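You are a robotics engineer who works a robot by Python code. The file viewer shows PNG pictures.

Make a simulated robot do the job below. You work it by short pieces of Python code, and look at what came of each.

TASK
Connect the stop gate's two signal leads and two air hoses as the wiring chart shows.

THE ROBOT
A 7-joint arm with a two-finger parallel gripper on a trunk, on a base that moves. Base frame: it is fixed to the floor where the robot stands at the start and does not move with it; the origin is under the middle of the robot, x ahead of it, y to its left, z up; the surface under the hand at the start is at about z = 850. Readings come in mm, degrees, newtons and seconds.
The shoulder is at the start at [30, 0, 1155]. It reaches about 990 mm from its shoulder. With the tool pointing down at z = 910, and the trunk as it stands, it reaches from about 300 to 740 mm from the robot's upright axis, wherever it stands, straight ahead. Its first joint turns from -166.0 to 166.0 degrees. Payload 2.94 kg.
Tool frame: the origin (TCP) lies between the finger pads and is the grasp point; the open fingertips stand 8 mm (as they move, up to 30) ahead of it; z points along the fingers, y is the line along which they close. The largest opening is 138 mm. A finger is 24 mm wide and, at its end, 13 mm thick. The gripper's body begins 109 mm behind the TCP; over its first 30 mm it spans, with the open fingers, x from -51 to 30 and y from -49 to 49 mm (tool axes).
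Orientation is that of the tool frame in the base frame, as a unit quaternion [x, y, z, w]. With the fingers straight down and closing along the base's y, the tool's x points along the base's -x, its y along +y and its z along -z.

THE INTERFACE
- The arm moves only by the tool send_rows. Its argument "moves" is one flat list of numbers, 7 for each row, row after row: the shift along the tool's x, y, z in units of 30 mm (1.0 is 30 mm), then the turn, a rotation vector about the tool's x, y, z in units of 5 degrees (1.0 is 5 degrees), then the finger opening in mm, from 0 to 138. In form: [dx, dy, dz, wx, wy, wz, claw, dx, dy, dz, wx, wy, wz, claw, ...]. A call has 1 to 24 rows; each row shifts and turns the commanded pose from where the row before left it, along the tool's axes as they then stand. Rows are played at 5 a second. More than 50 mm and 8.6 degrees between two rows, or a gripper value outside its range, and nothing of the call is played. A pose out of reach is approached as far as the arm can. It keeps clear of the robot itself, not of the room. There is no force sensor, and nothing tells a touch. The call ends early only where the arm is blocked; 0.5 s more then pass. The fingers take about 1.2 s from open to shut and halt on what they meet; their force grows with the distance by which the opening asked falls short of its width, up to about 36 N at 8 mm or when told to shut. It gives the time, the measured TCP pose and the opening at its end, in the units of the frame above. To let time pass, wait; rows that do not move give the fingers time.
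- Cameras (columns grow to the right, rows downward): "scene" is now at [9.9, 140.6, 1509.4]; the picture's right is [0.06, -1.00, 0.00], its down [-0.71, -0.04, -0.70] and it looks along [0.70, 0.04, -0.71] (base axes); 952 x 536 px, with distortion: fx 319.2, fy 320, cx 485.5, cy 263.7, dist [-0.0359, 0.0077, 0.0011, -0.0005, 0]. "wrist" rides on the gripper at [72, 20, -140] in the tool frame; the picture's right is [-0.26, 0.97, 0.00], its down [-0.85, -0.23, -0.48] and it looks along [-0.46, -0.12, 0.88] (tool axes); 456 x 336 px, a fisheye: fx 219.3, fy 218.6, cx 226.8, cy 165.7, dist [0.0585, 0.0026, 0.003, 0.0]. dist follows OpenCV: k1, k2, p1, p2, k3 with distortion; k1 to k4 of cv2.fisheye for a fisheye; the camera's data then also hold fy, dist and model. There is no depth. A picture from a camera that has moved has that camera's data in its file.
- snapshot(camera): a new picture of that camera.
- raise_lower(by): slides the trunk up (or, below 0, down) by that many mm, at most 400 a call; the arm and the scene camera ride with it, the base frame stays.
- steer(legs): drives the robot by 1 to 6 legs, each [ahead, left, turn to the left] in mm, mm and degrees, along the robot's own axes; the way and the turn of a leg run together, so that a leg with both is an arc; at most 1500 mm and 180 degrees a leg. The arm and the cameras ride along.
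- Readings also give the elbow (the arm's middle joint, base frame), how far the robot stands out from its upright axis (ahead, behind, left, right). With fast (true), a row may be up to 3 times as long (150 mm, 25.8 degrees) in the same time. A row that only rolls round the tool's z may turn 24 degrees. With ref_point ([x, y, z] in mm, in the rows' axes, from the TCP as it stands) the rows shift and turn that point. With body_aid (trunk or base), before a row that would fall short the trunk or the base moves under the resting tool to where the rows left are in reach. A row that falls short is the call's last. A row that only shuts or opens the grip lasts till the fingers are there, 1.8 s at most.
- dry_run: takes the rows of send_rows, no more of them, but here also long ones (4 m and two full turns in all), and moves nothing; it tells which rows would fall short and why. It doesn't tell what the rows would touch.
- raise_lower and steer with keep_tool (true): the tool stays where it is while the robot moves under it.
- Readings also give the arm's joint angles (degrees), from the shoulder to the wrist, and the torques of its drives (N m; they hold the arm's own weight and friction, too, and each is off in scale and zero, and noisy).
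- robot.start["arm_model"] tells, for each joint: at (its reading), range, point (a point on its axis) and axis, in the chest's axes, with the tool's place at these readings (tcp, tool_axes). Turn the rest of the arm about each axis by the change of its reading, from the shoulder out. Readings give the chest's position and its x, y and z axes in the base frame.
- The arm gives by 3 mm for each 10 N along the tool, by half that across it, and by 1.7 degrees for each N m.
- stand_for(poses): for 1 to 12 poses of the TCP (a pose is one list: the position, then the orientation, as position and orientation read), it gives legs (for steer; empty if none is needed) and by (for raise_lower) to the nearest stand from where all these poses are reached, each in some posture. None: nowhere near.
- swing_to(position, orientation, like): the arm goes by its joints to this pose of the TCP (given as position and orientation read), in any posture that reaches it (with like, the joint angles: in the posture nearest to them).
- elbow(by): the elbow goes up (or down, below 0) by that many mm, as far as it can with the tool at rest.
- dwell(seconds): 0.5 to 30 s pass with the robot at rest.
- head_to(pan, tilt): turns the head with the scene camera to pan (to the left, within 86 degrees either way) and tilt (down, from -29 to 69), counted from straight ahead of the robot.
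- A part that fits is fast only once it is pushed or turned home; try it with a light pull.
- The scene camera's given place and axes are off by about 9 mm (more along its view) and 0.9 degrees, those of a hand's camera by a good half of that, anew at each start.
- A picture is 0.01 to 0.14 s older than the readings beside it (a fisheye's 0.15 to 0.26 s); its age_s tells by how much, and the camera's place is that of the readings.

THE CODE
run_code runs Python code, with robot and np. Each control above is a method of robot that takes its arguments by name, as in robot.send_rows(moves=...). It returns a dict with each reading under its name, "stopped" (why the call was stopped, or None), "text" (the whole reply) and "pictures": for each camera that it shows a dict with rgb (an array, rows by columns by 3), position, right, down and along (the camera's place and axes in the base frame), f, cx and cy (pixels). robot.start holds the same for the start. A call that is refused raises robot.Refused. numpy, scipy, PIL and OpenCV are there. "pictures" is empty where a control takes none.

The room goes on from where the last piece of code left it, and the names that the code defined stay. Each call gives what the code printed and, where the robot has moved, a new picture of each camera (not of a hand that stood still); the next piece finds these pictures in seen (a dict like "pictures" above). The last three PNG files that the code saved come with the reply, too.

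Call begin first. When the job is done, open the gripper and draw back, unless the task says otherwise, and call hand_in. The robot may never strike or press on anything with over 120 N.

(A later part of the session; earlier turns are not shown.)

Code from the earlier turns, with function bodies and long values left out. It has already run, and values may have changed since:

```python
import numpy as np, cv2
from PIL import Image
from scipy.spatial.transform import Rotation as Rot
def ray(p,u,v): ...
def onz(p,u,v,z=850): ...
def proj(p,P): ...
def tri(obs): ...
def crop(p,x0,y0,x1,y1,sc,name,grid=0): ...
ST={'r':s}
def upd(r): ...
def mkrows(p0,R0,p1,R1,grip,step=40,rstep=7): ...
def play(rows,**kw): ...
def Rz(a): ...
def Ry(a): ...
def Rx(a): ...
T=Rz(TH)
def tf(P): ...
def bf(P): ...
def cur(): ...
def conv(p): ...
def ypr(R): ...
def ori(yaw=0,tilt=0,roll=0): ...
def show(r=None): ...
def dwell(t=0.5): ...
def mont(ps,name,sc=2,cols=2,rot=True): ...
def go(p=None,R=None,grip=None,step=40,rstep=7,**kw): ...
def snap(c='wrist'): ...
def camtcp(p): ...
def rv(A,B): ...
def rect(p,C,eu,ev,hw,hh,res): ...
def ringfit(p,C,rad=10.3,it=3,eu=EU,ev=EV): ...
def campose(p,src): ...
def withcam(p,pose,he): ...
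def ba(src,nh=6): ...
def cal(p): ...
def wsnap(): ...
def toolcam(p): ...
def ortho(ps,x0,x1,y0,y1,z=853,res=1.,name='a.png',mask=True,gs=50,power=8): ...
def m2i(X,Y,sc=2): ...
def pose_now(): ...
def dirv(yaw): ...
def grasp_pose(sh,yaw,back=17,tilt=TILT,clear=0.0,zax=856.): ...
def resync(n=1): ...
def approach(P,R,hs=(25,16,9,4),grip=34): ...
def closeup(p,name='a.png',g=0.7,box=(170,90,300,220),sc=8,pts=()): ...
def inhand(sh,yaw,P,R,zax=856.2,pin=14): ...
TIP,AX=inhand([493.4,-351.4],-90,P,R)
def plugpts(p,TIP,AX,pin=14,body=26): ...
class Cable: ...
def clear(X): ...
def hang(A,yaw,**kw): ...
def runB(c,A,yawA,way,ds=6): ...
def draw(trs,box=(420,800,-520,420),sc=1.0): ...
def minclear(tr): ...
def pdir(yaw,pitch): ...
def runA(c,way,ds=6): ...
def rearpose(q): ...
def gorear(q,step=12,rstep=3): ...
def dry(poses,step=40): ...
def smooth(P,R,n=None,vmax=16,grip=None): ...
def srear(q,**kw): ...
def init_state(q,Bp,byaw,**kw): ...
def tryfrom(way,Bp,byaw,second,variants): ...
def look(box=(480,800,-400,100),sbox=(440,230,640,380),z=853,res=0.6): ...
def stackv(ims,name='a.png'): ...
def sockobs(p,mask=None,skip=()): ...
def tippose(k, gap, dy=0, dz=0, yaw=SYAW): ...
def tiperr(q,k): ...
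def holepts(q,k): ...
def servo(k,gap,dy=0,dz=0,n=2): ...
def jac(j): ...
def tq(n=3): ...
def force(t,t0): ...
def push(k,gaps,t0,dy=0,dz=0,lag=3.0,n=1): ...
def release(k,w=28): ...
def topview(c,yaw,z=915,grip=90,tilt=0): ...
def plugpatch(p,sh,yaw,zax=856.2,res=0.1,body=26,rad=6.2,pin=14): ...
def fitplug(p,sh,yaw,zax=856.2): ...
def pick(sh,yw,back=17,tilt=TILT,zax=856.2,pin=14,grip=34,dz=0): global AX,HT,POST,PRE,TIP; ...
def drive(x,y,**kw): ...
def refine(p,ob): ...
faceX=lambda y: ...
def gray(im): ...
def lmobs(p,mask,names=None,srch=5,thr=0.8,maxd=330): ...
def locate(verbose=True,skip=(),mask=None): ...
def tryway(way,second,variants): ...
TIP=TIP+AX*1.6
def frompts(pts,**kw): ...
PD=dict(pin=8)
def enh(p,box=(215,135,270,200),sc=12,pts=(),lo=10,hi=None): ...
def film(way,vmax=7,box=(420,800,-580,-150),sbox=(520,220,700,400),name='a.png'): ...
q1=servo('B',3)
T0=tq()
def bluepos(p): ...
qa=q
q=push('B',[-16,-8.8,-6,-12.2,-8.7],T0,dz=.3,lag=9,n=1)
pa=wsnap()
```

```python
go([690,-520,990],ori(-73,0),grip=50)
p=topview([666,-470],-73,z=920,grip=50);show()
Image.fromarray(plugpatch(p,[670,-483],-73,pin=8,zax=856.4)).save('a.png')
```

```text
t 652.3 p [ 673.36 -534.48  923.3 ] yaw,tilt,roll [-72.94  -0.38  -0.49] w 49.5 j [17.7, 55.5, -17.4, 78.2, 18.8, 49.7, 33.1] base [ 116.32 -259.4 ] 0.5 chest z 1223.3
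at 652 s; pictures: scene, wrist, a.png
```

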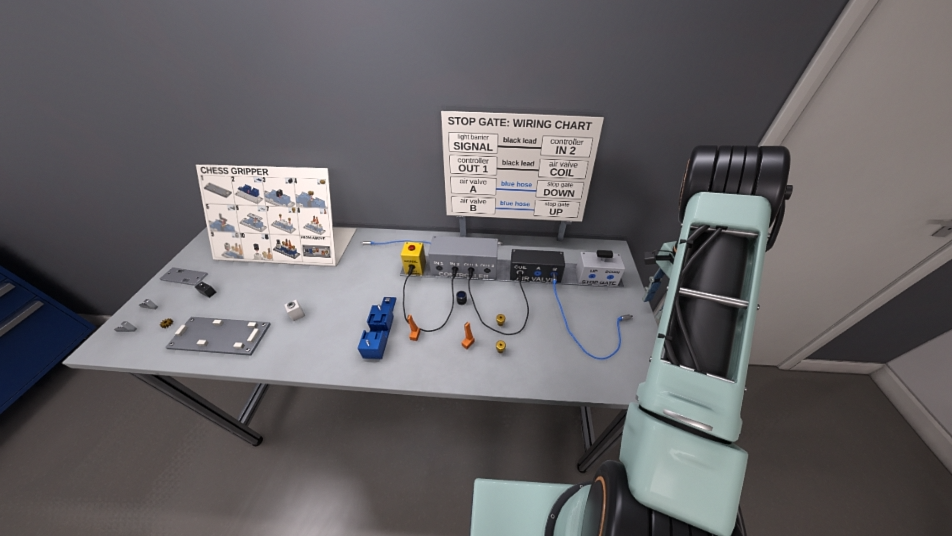

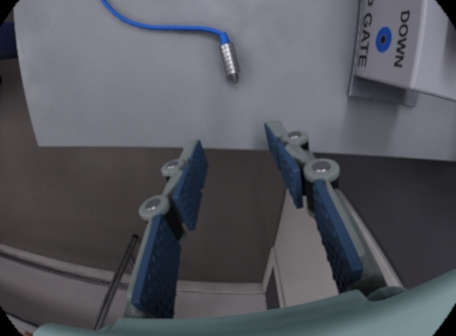

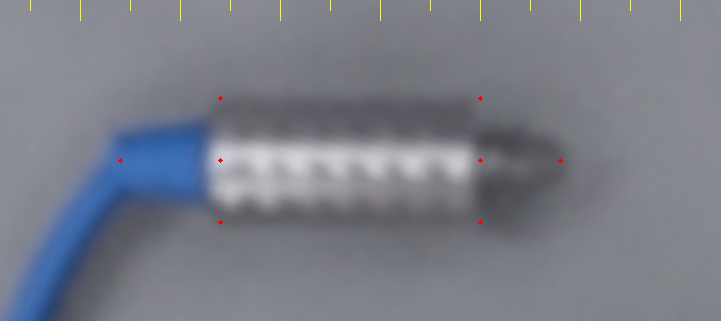

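```python
sh,yw=np.array([670,-483.])-0.4*dirv(-73)[:2],-73
pick(sh,yw,pin=8,grip=30,dz=0.4)
```

```text
offset [-1.22  1.51  1.67] [0.12 0.28 0.17] sd [0.33 0.26 0.64]
F [ 0.2  0.1 -0. ]
F [-0.1  0.2 -2.2] [ 0.12 -1.1   1.34]
t 662.8 p [ 664.45 -464.39  880.2 ] yaw,tilt,roll [-73.41   5.19   0.04] w 12.9 j [7.6, 54.3, -18.3, 91.6, 19.1, 34.1, 40.1] base [ 116.32 -259.4 ] 0.5 chest z 1223.3
[-24.9   -0.45  24.71] [-1.    0.    0.09]
at 664 s; pictures: scene, wrist, a.png
```

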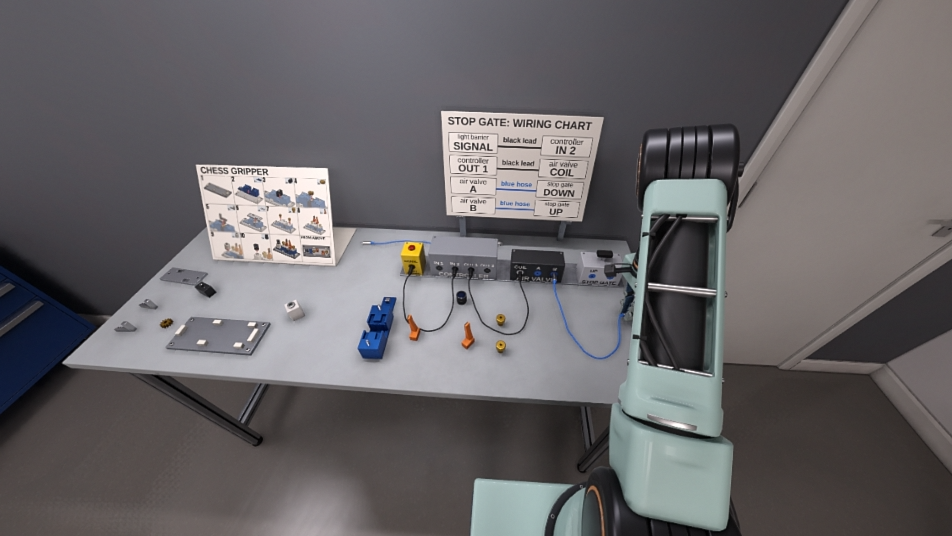

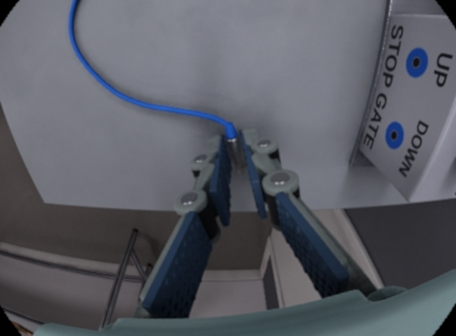

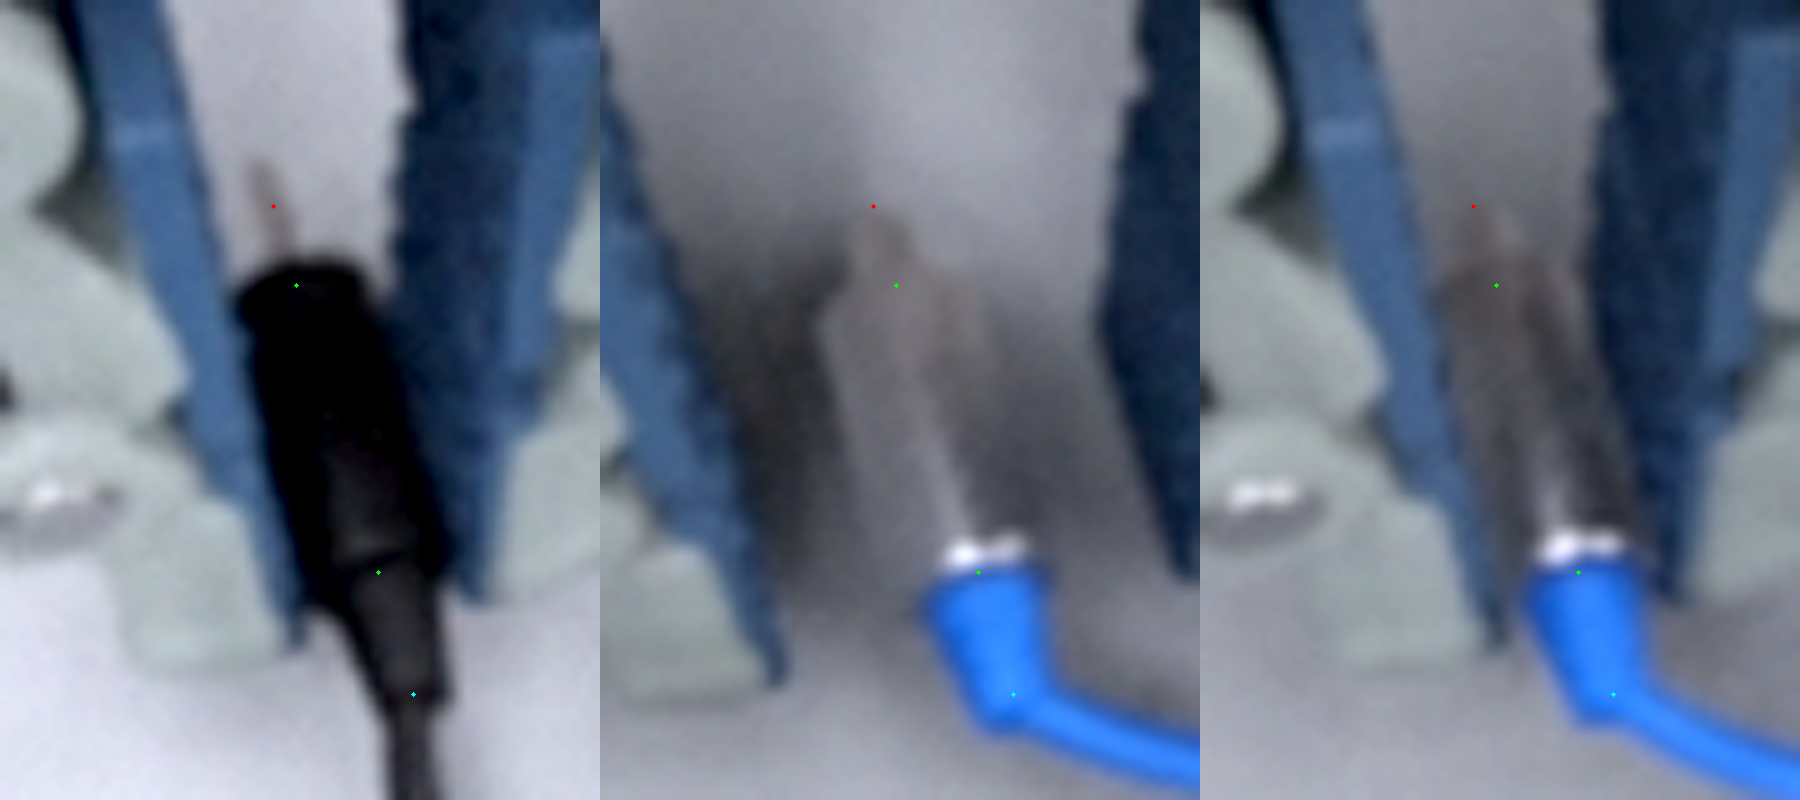

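```python
TIP=TIP-AX*0.9
srear((685,-430,895,-20,0),vmax=8);srear((718,-390,896,0,0),vmax=6)
smooth(*tippose('UP',8),vmax=5);dwell()
q1=servo('UP',3)
ST['cmd']=q1['pose'];go(*tippose('UP',2.5,0,.3));T0=tq()
q=push('UP',[1,-1,-3,-5,-6.5],T0,dz=.3,lag=4)
Image.fromarray(np.hstack([enh(x,box=(210,115,270,200),sc=10,pts=plugpts(x,TIP,AX,**PD)+holepts(x,'UP')) for x in (q1,q)])).save('b.png')
```

```text
locate ['A', 'lA', 'lB', 'v1', 'v2'] corr [-0.1  -0.29 -0.04  0.04 -0.03  0.  ] rms 0.07
tip err [-2.11  0.48 -0.02] [ 0.23  5.02 -0.23] [0.03, -22.62, 0.36, -6.91, 0.0, -0.14, -0.11]
cmd -1 tip [-1.41 -0.33 -0.12] ypr [0.2  4.93 0.28] F [-0.2 -0.1  0.4] w 12.9
cmd 1 tip [ 0.13 -0.44  0.38] ypr [0.21 4.97 0.24] F [1.1 0.1 0.1] w 12.9
cmd 3 tip [ 1.43 -0.31  0.24] ypr [0.26 4.86 0.24] F [ 3.3  0.2 -0.7] w 12.9
cmd 5 tip [ 2.15 -0.14  0.13] ypr [0.18 4.59 0.23] F [ 5.2  0.2 -1.4] w 12.9
cmd 6.5 tip [ 2.62 -0.56  0.62] ypr [0.21 4.62 0.29] F [ 6.2 -1.  -1.3] w 12.9
at 683 s; pictures: scene, wrist, a.png, b.png
```

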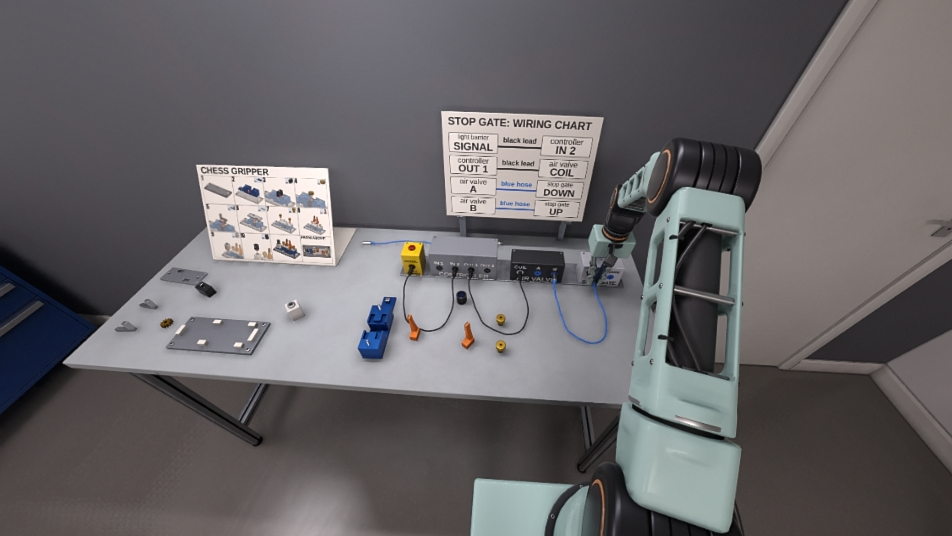

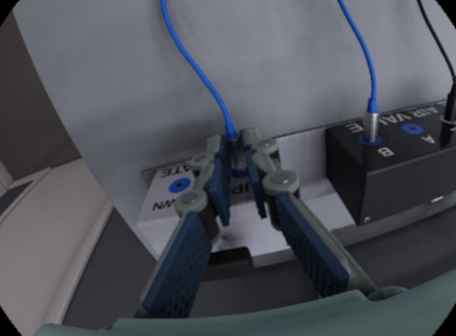

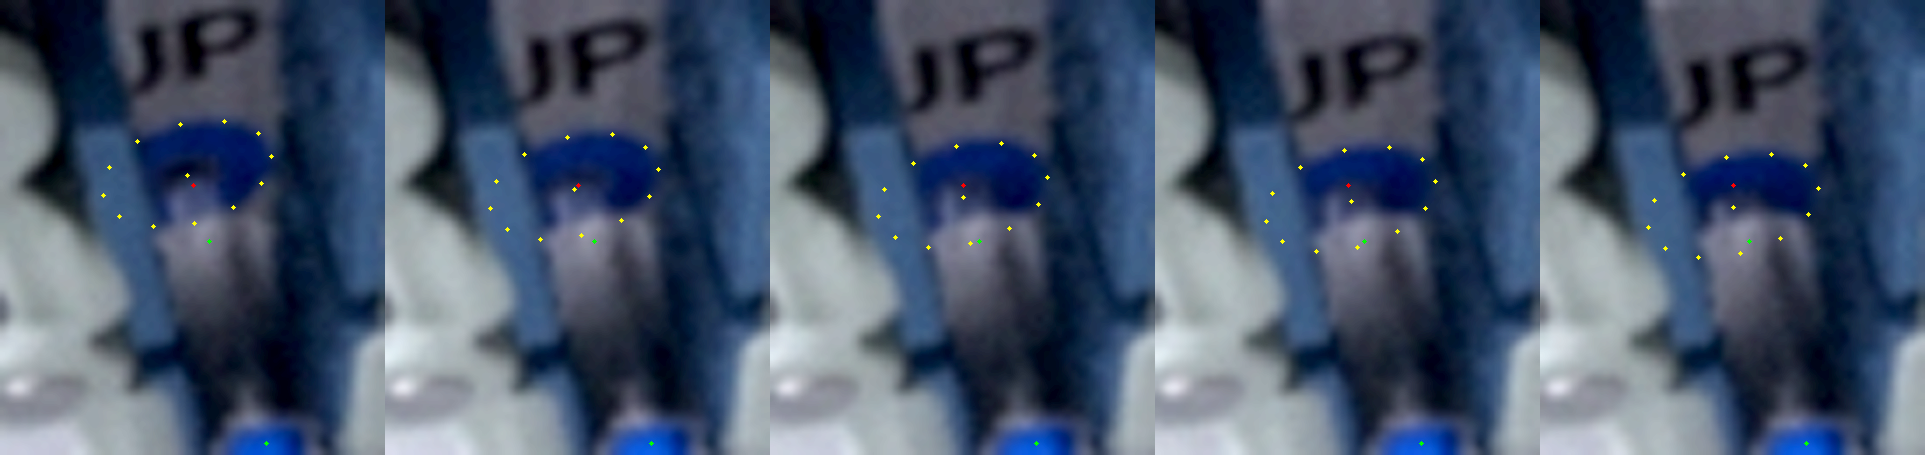

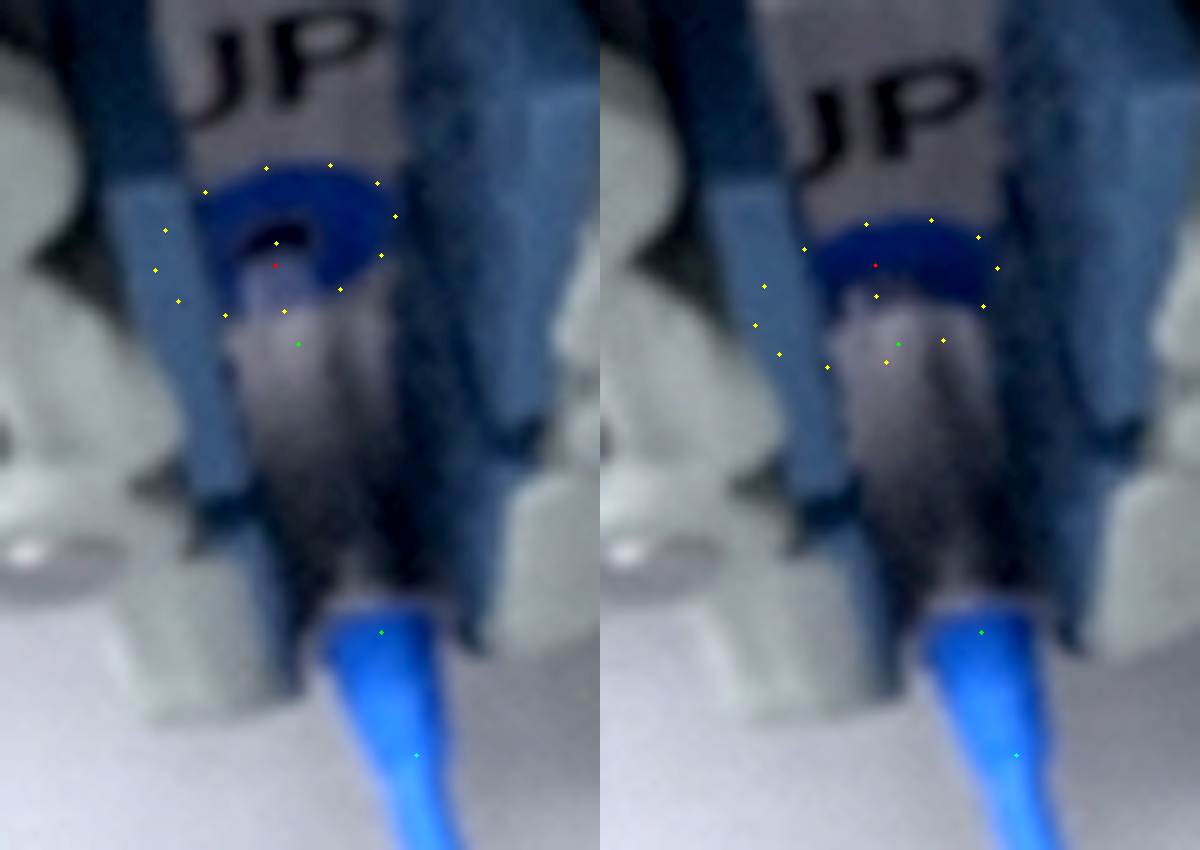

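```python
q=push('UP',[-8.5,-10.5,-12.5,-14,-15.5],T0,dy=-.2,dz=.3,lag=7.5,n=1)
e=round(tiperr(q,'UP')[0][0],1)
if e>7.4: q=push('UP',[-e-.7,-e+2.0,-e-4,-e-.5],T0,dy=-.2,dz=.3,lag=9,n=1)
```

```text
cmd 8.5 tip [ 3.91 -0.1  -0.1 ] ypr [0.22 4.39 0.36] F [ 9.2 -1.  -3.2] w 12.9
cmd 10.5 tip [ 4.23 -0.39  0.18] ypr [0.13 4.33 0.3 ] F [11.1  0.1 -3.9] w 12.9
cmd 12.5 tip [ 7.19 -0.55  0.41] ypr [0.1  4.47 0.24] F [ 9.2  0.5 -2.9] w 12.9
cmd 14 tip [ 8.56 -0.46  0.25] ypr [0.19 4.4  0.33] F [10.5 -1.  -3.4] w 12.9
cmd 15.5 tip [ 8.54 -0.48  0.1 ] ypr [0.19 4.19 0.44] F [12.1 -1.1 -2. ] w 12.9
cmd 9.2 tip [ 8.39 -0.69  0.67] ypr [0.15 4.98 0.19] F [0.2 0.5 0.7] w 12.9
cmd 6.5 tip [ 8.61 -0.31  0.2 ] ypr [0.19 5.29 0.22] F [-5.3 -0.1  1.5] w 12.9
cmd 12.5 tip [ 8.8  -0.39  0.22] ypr [0.22 4.64 0.28] F [ 6.   0.2 -0.4] w 12.9
cmd 9.0 tip [ 8.69 -0.37  0.11] ypr [0.19 4.9  0.28] F [0.2 0.2 0.5] w 12.9
at 692 s; pictures: scene, wrist, a.png
```

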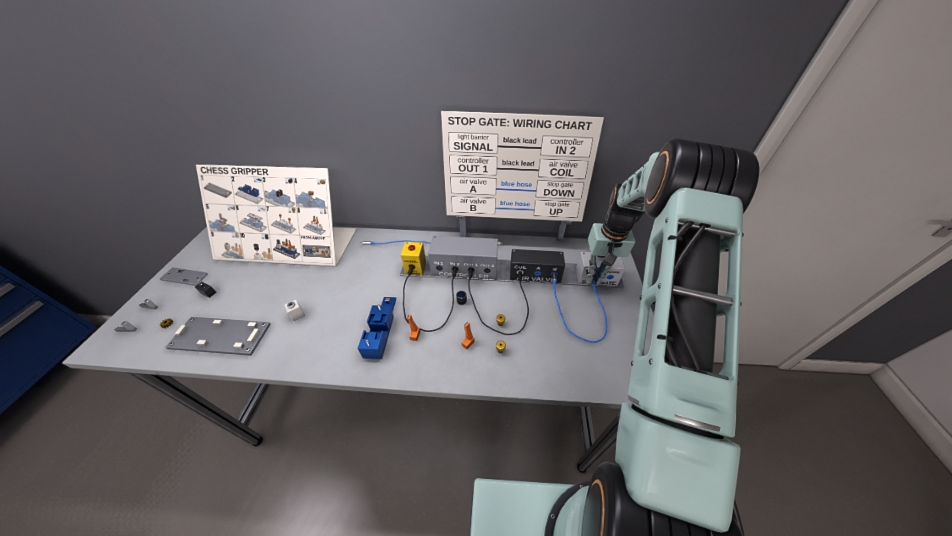

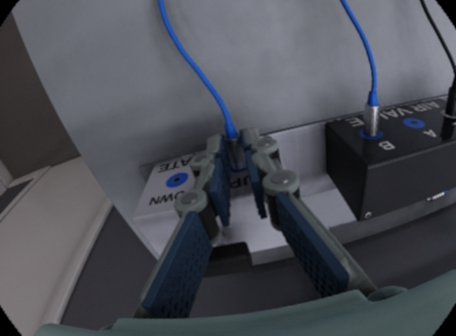

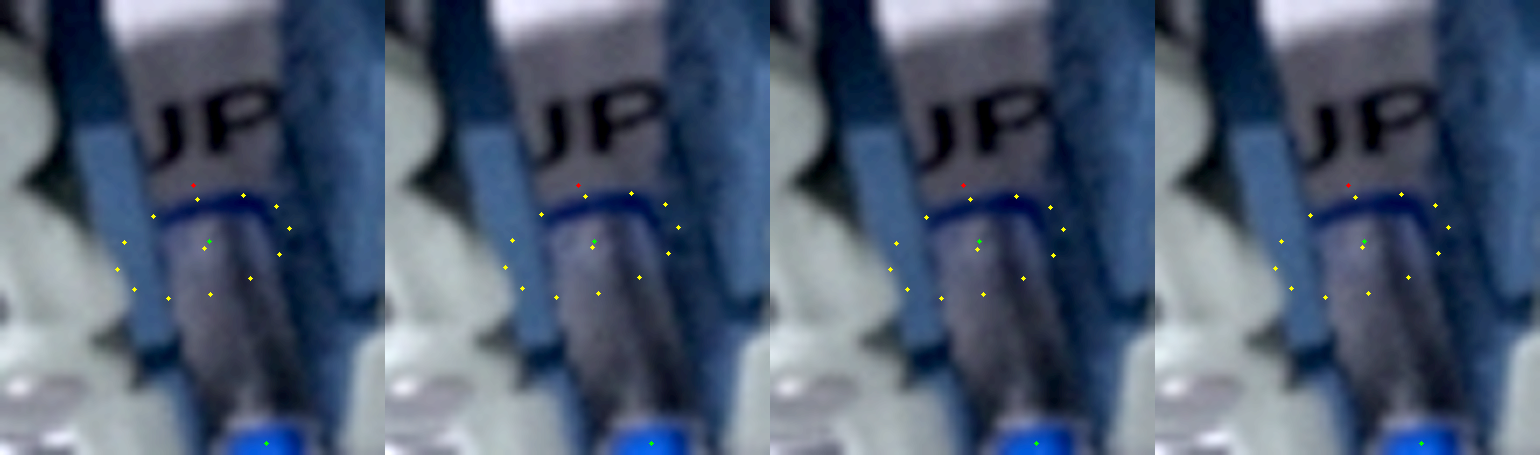

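```python
release('UP',26)
go([600,-300,1080],ori(0,0),grip=60)
drive(120,330)
r=upd(robot.raise_lower(by=-60));dwell();resync()
go([470,120,1000],ori(135,15),grip=138);dwell();p=wsnap();show()
crop(p,0,0,456,336,3.5,'a.png',grid=20)
P,R=grasp_pose([917,363],90)
print(robot.stand_for(poses=[list(bf(P))+list(Rot.from_matrix(T@R).as_quat())])['text'])
```

```text
took 5.699999999999932
t 703.4 p [ 604.94  282.36 1080.6 ] yaw,tilt,roll [-0.36 -0.09  0.24] w 59.6 j [7.9, 20.7, 1.9, 108.7, -0.4, 50.7, -5.5] base [129.65 331.3 ] 0.0 chest z 1223.1
t 710.1 p [ 470.37  120.03 1001.  ] yaw,tilt,roll [134.75  15.04  -0.12] w 137.7 j [53.2, 24.2, 21.3, 111.2, -6.1, 61.0, -163.8] base [129.67 331.4 ] 0.0 chest z 1163.6
legs: [[300.0, 0.0, 0.0]]
by: -300.0
at 710 s; pictures: scene, wrist, a.png
```

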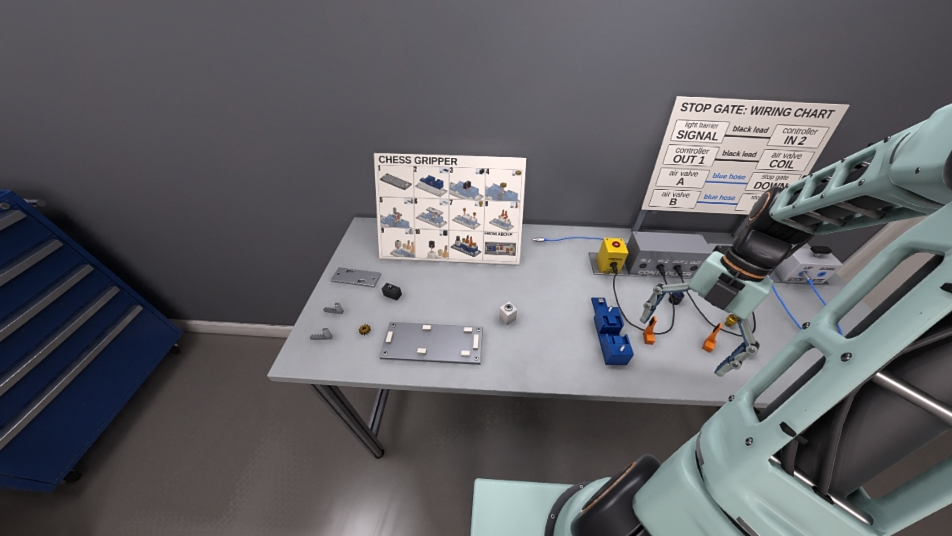

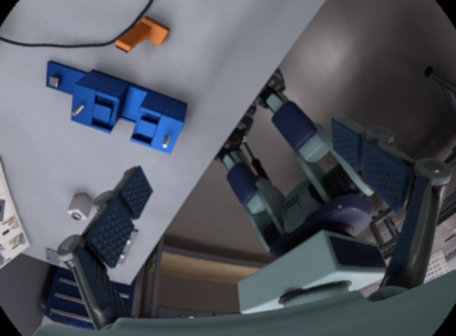

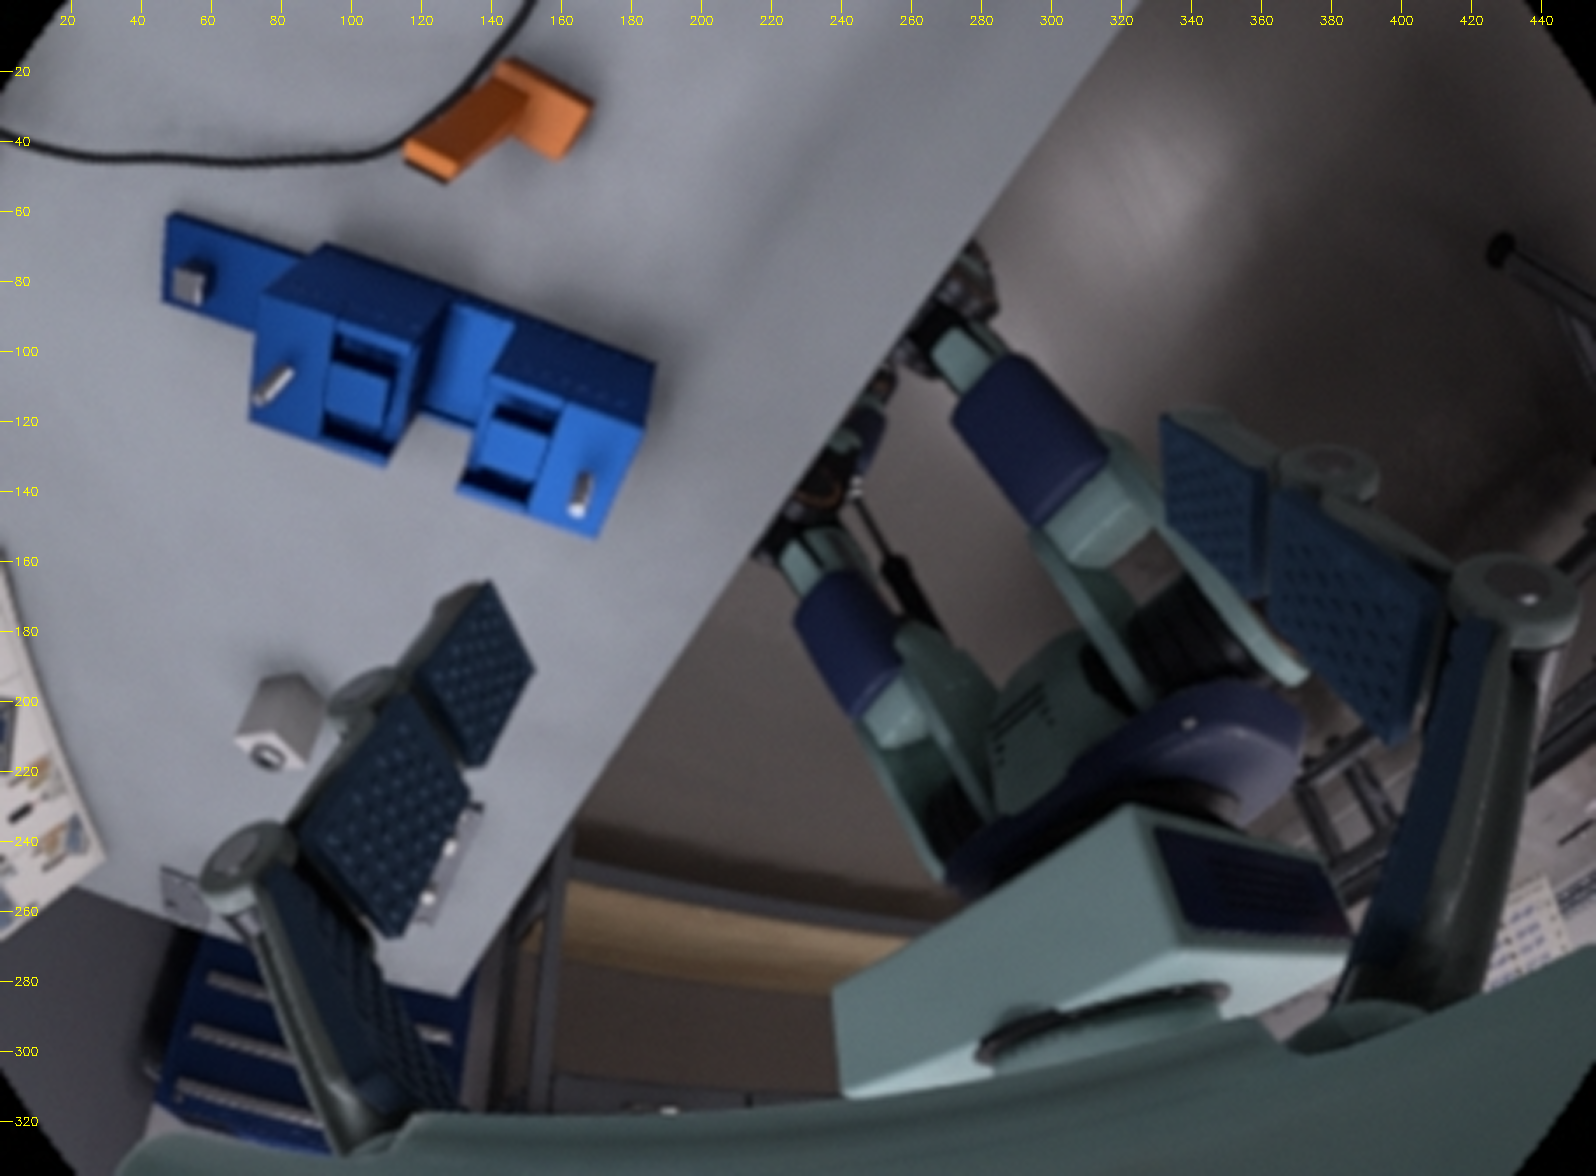

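```python
go([560,300,1080],ori(90,0),grip=40)
drive(162,335)
if not ST['r'].get('stopped'): drive(197,340)
print(ST['r']['text'])
P,R=grasp_pose([917,363],90)
dry([([800,330,1000],ori(90,5)),(P+[0,0,60],R),(P,R)])
```

```text
took 1.1000000000000227
t 713.6 p [ 592.48  303.37 1078.5 ] yaw,tilt,roll [90.11  0.18  0.14] w 39.5 j [26.6, 10.3, 24.5, 113.6, -4.8, 57.4, -90.0] base [157.6  337.76] -0.1 chest z 1162.8
took 1.1000000000000227
t 715.2 p [ 631.02  306.75 1077.6 ] yaw,tilt,roll [90.11  0.18  0.14] w 39.5 j [26.6, 10.3, 24.5, 113.6, -4.8, 57.4, -90.0] base [199.69 336.95] 0.1 chest z 1162.0
clock: 715.2
position: [557.2, 426.4, 1077.6]
orientation: [0.775, -0.632, -0.002, 0.0]
gripper_width: 39.5
joint angles: [26.6, 10.3, 24.5, 113.6, -4.8, 57.4, -90.0]
joint torques: [-0.14, -11.49, 0.84, -7.29, -0.05, 0.03, -0.08]
elbow: [255.0, 365.9, 1511.3]
trunk travel left (down, up): [-383.0, 70.0]
robot x, y, heading: [128.5, 370.0, 11.6]
stands out: [481.0, 283.0, 283.0, 283.0]
chest position: [127.9, 369.8, 1162.0]
chest axes: [[0.9802, 0.1979, 0.0], [-0.1979, 0.9802, 0.0], [0.0, 0.0, 1.0]]
head pan, tilt: [3.5, 45.3]
every row is in reach
at 715 s; pictures: scene, wrist
```

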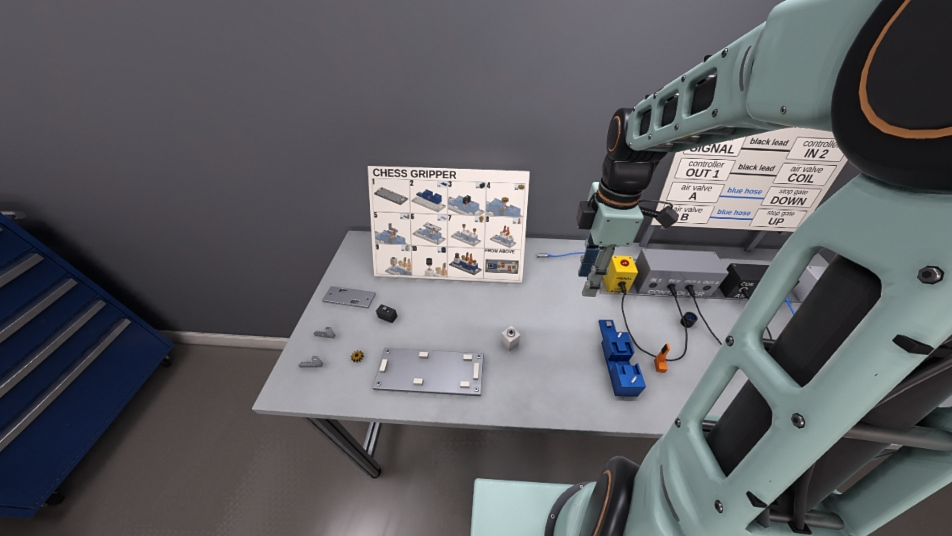

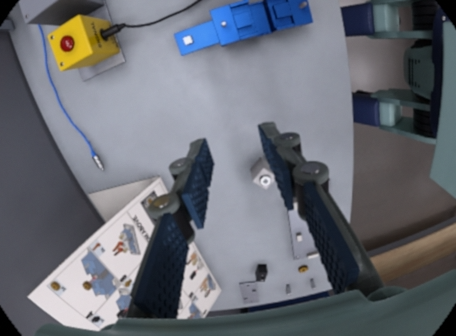

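```python
go([780,300,1020],ori(90,5),step=30);dwell();pa=wsnap()
go([905,315,1000],ori(90,5),step=20);dwell();pb=wsnap()
go([917,335,925],ori(90,5),step=15,grip=40);dwell();p=wsnap();show()
Image.fromarray(np.vstack([plugpatch(x,[917,363],90,pin=8,zax=856.4) for x in (pb,p)])).save('a.png')
crop(snap('scene'),450,130,700,330,5,'b.png')
```

```text
t 721.7 p [917.49 334.4  926.8 ] yaw,tilt,roll [90.28  5.07  0.13] w 39.5 j [8.5, 68.5, 19.2, 39.9, -13.3, 73.5, -87.6] base [199.78 336.93] 0.1 chest z 1162.0
at 722 s; pictures: scene, wrist, a.png, b.png
```

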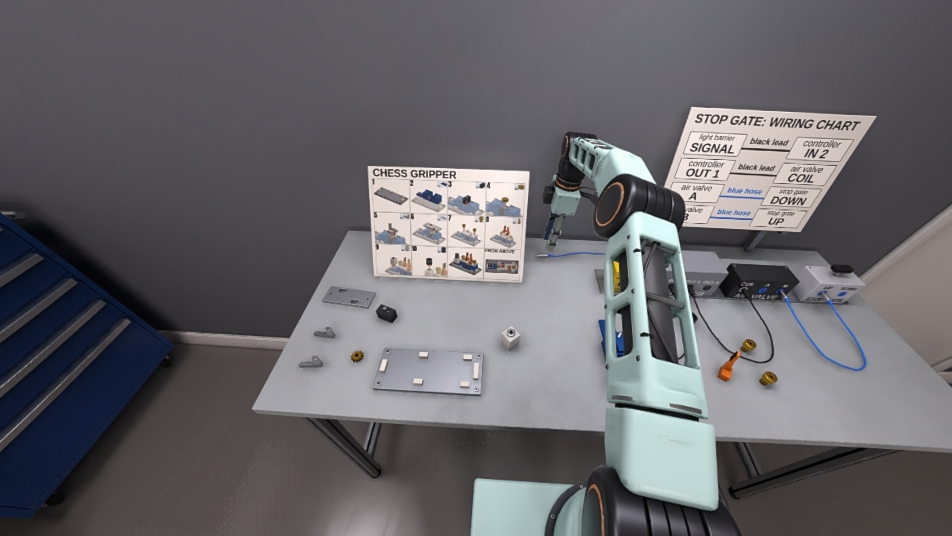

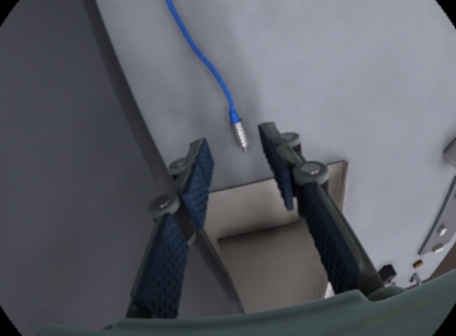

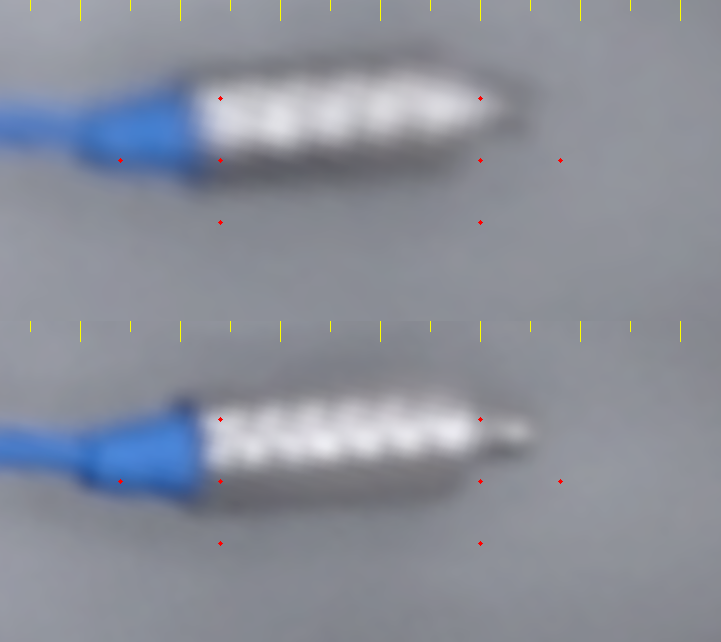

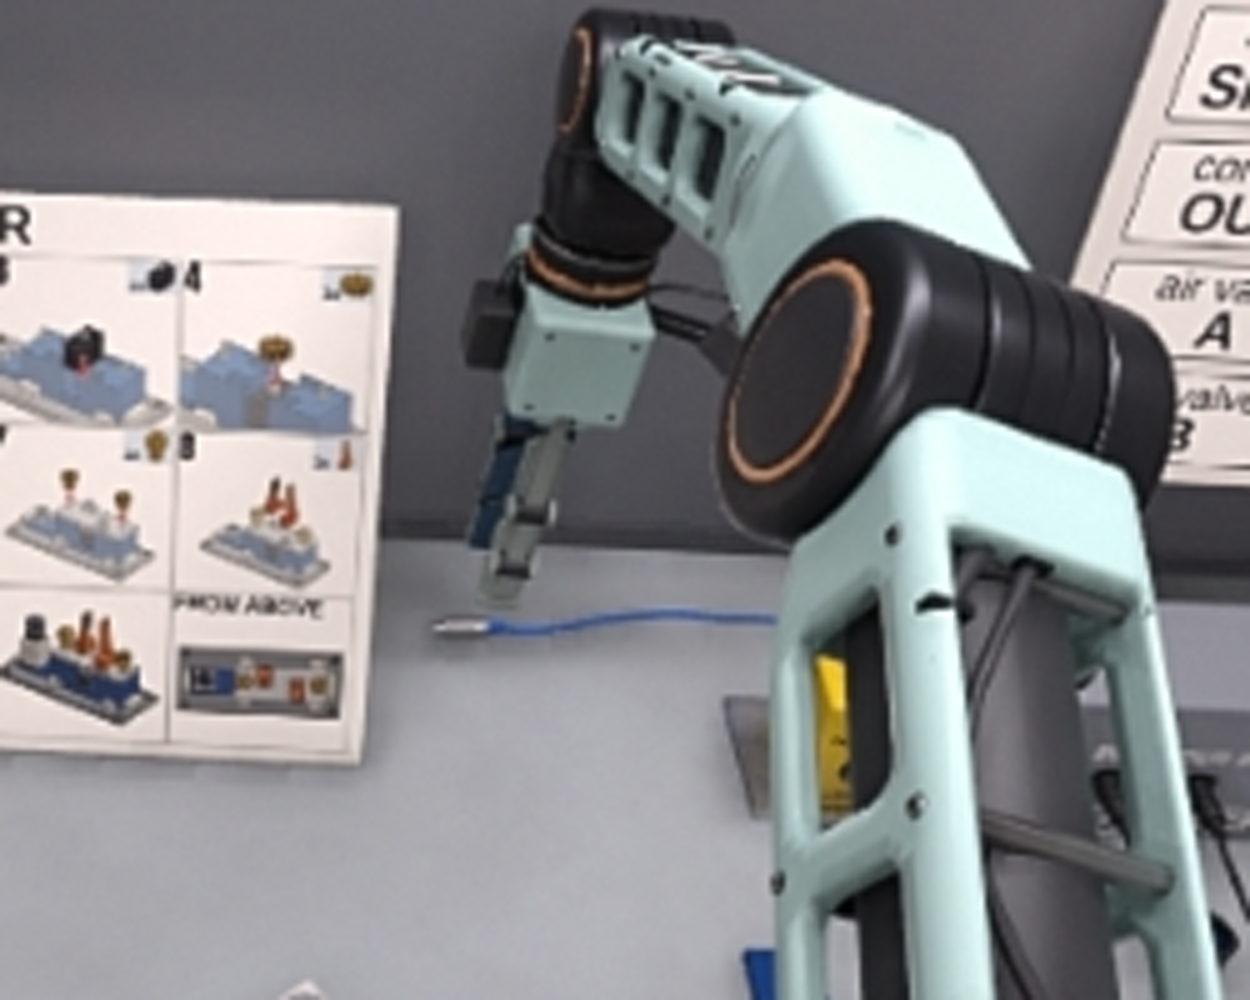

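```python
sh,yw=np.array([912.7,360.4]),93.5
Image.fromarray(plugpatch(p,sh,yw,pin=8,zax=856.4)).save('b.png')
pick(sh,yw,pin=8,grip=30,dz=0.3)
```

```text
offset [ 0.38 -1.23  0.74] [0.08 0.15 0.19] sd [0.41 0.8  0.55]
F [ 0.1  0.4 -0.2]
F [ 0.2  0.2 -2.5] [0.72 0.86 1.83]
t 732.1 p [914.63 342.43 878.8 ] yaw,tilt,roll [93.22  4.91  0.02] w 12.9 j [8.2, 71.1, 19.1, 42.6, -14.1, 68.3, -89.7] base [199.78 336.93] 0.1 chest z 1162.0
[-24.9   -0.45  24.71] [-1.    0.    0.09]
at 733 s; pictures: scene, wrist, b.png, a.png
```

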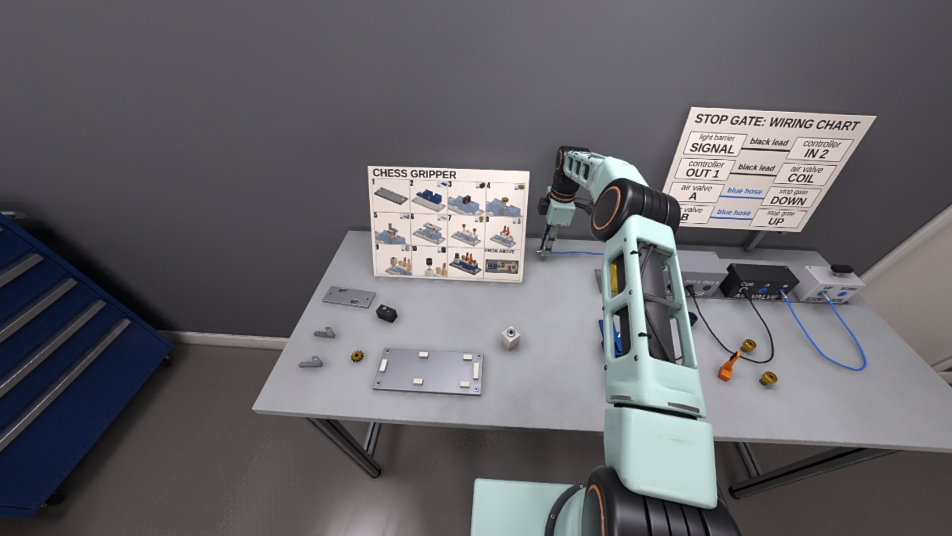

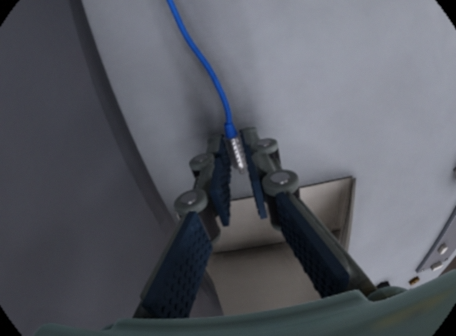

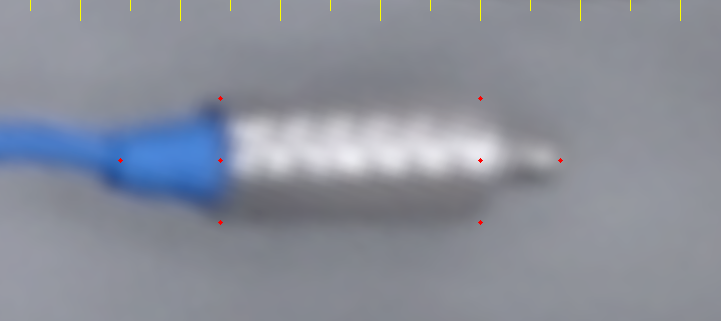

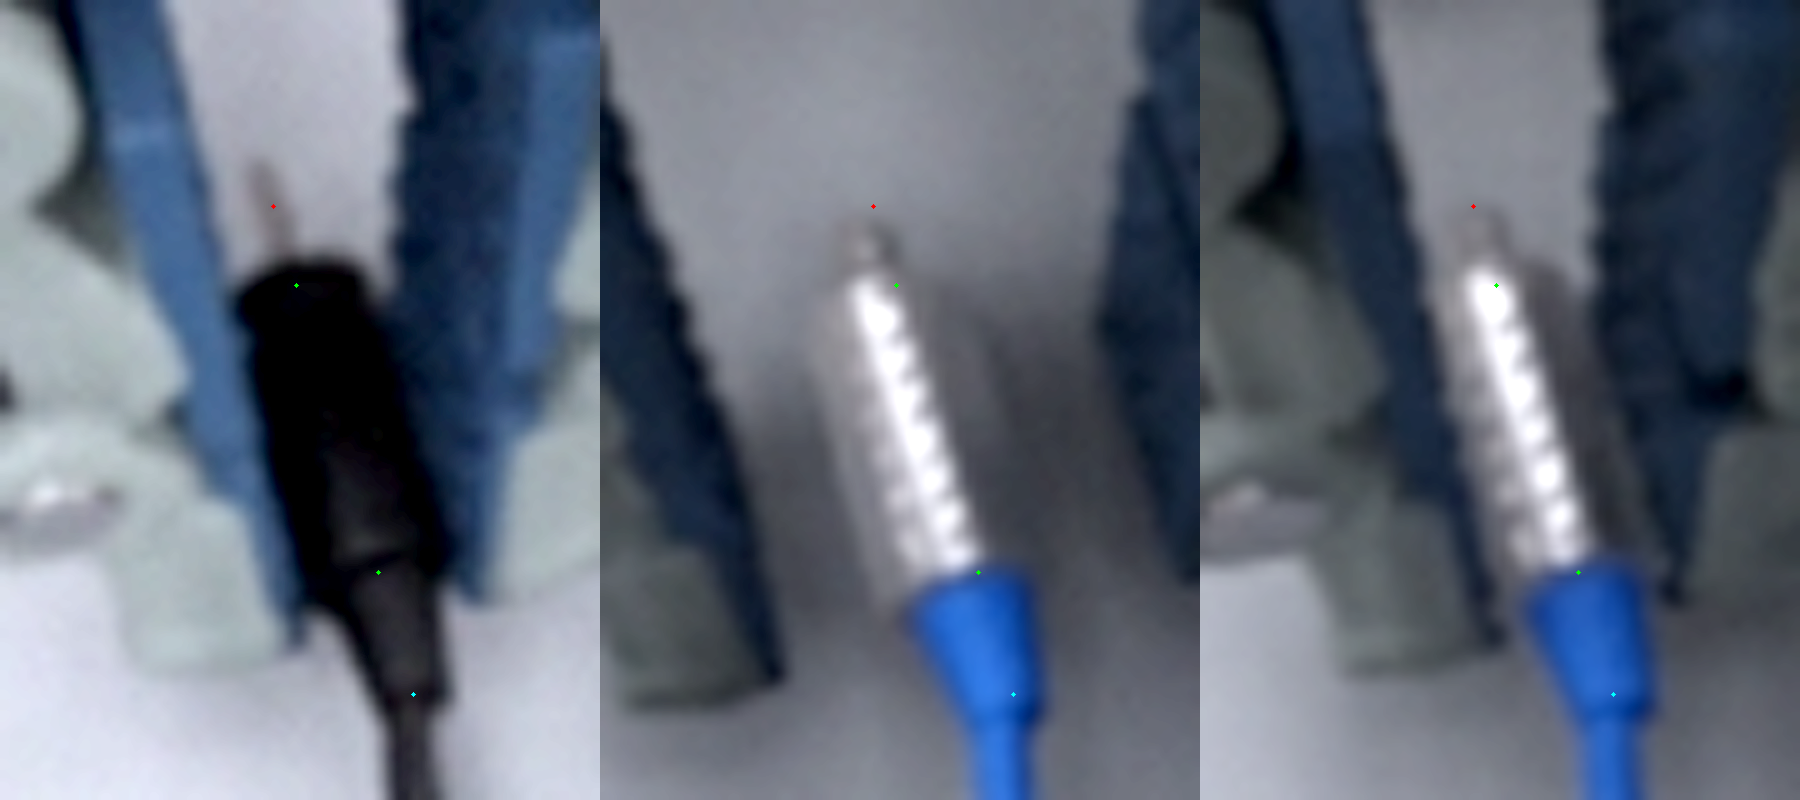

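```python
TIP=TIP-AX*1.4
way=[(905,320,950,90,0),(893,320,1050,75,15),(885,325,1150,55,30),(875,325,1235,40,35),(850,320,1300,30,35),(760,320,1350,15,30),(680,320,1440,0,25)]
dry([rearpose(q) for q in way])
SS=[]
for q_ in way[:4]:
    srear(q_,vmax=9);dwell();SS.append(snap('scene'))
show()
Image.fromarray(np.hstack([crop(p,520,100,760,330,2.6,'tmp.jpg') for p in SS[1:]])).save('a.png')
```

```text
every row is in reach
t 749.2 p [ 876.31  330.12 1264.3 ] yaw,tilt,roll [39.96 39.95 -0.05] w 12.9 j [32.1, 25.5, 28.3, 73.2, 20.6, 57.9, -56.0] base [199.78 336.93] 0.1 chest z 1162.0
at 749 s; pictures: scene, wrist, a.png
```

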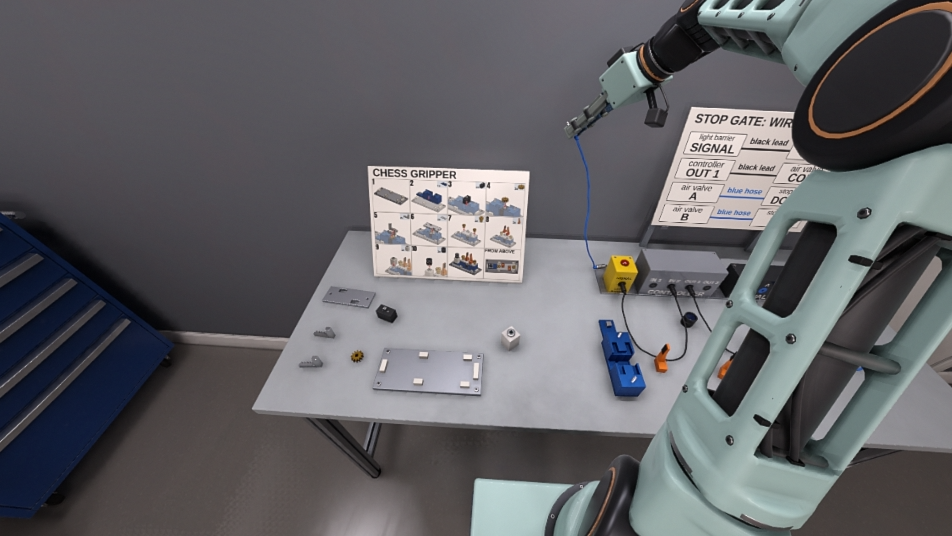

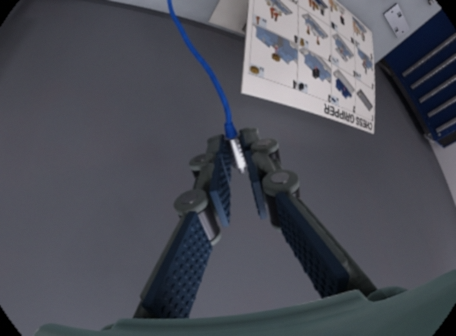

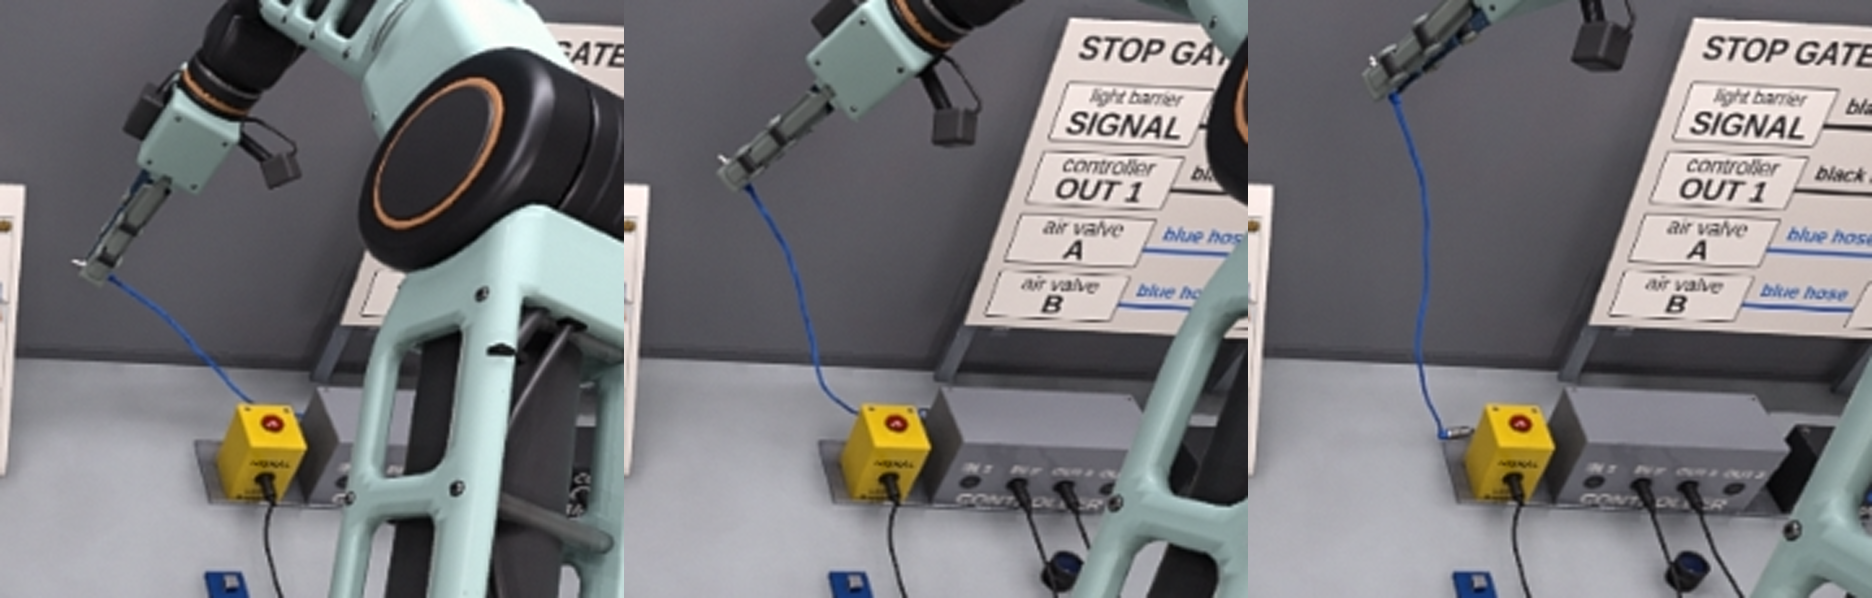

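```python
srear((875,310,1275,35,35),vmax=4);dwell(1)
srear((850,310,1330,30,35),vmax=7)
srear((760,320,1380,15,30),vmax=9)
srear((680,320,1420,0,25),vmax=9);dwell(1)
upd(robot.raise_lower(by=55));dwell();resync()
drive(120,320);drive(120,-270);dwell(2)
```

```text
took 1.400000000000091
t 769.2 p [ 604.95  305.01 1504.  ] yaw,tilt,roll [-0.24 29.81  0.09] w 12.9 j [-12.3, -4.1, -13.3, 72.4, -0.5, 81.7, -0.9] base [114.97 320.31] 0.0 chest z 1217.4
took 5.599999999999909
t 775.4 p [ 609.07 -275.66 1502.4 ] yaw,tilt,roll [-0.37 29.81  0.13] w 12.9 j [-12.3, -4.1, -13.3, 72.4, -0.5, 81.7, -0.9] base [ 122.   -261.06] -0.1 chest z 1216.6
at 777 s; pictures: scene, wrist
```

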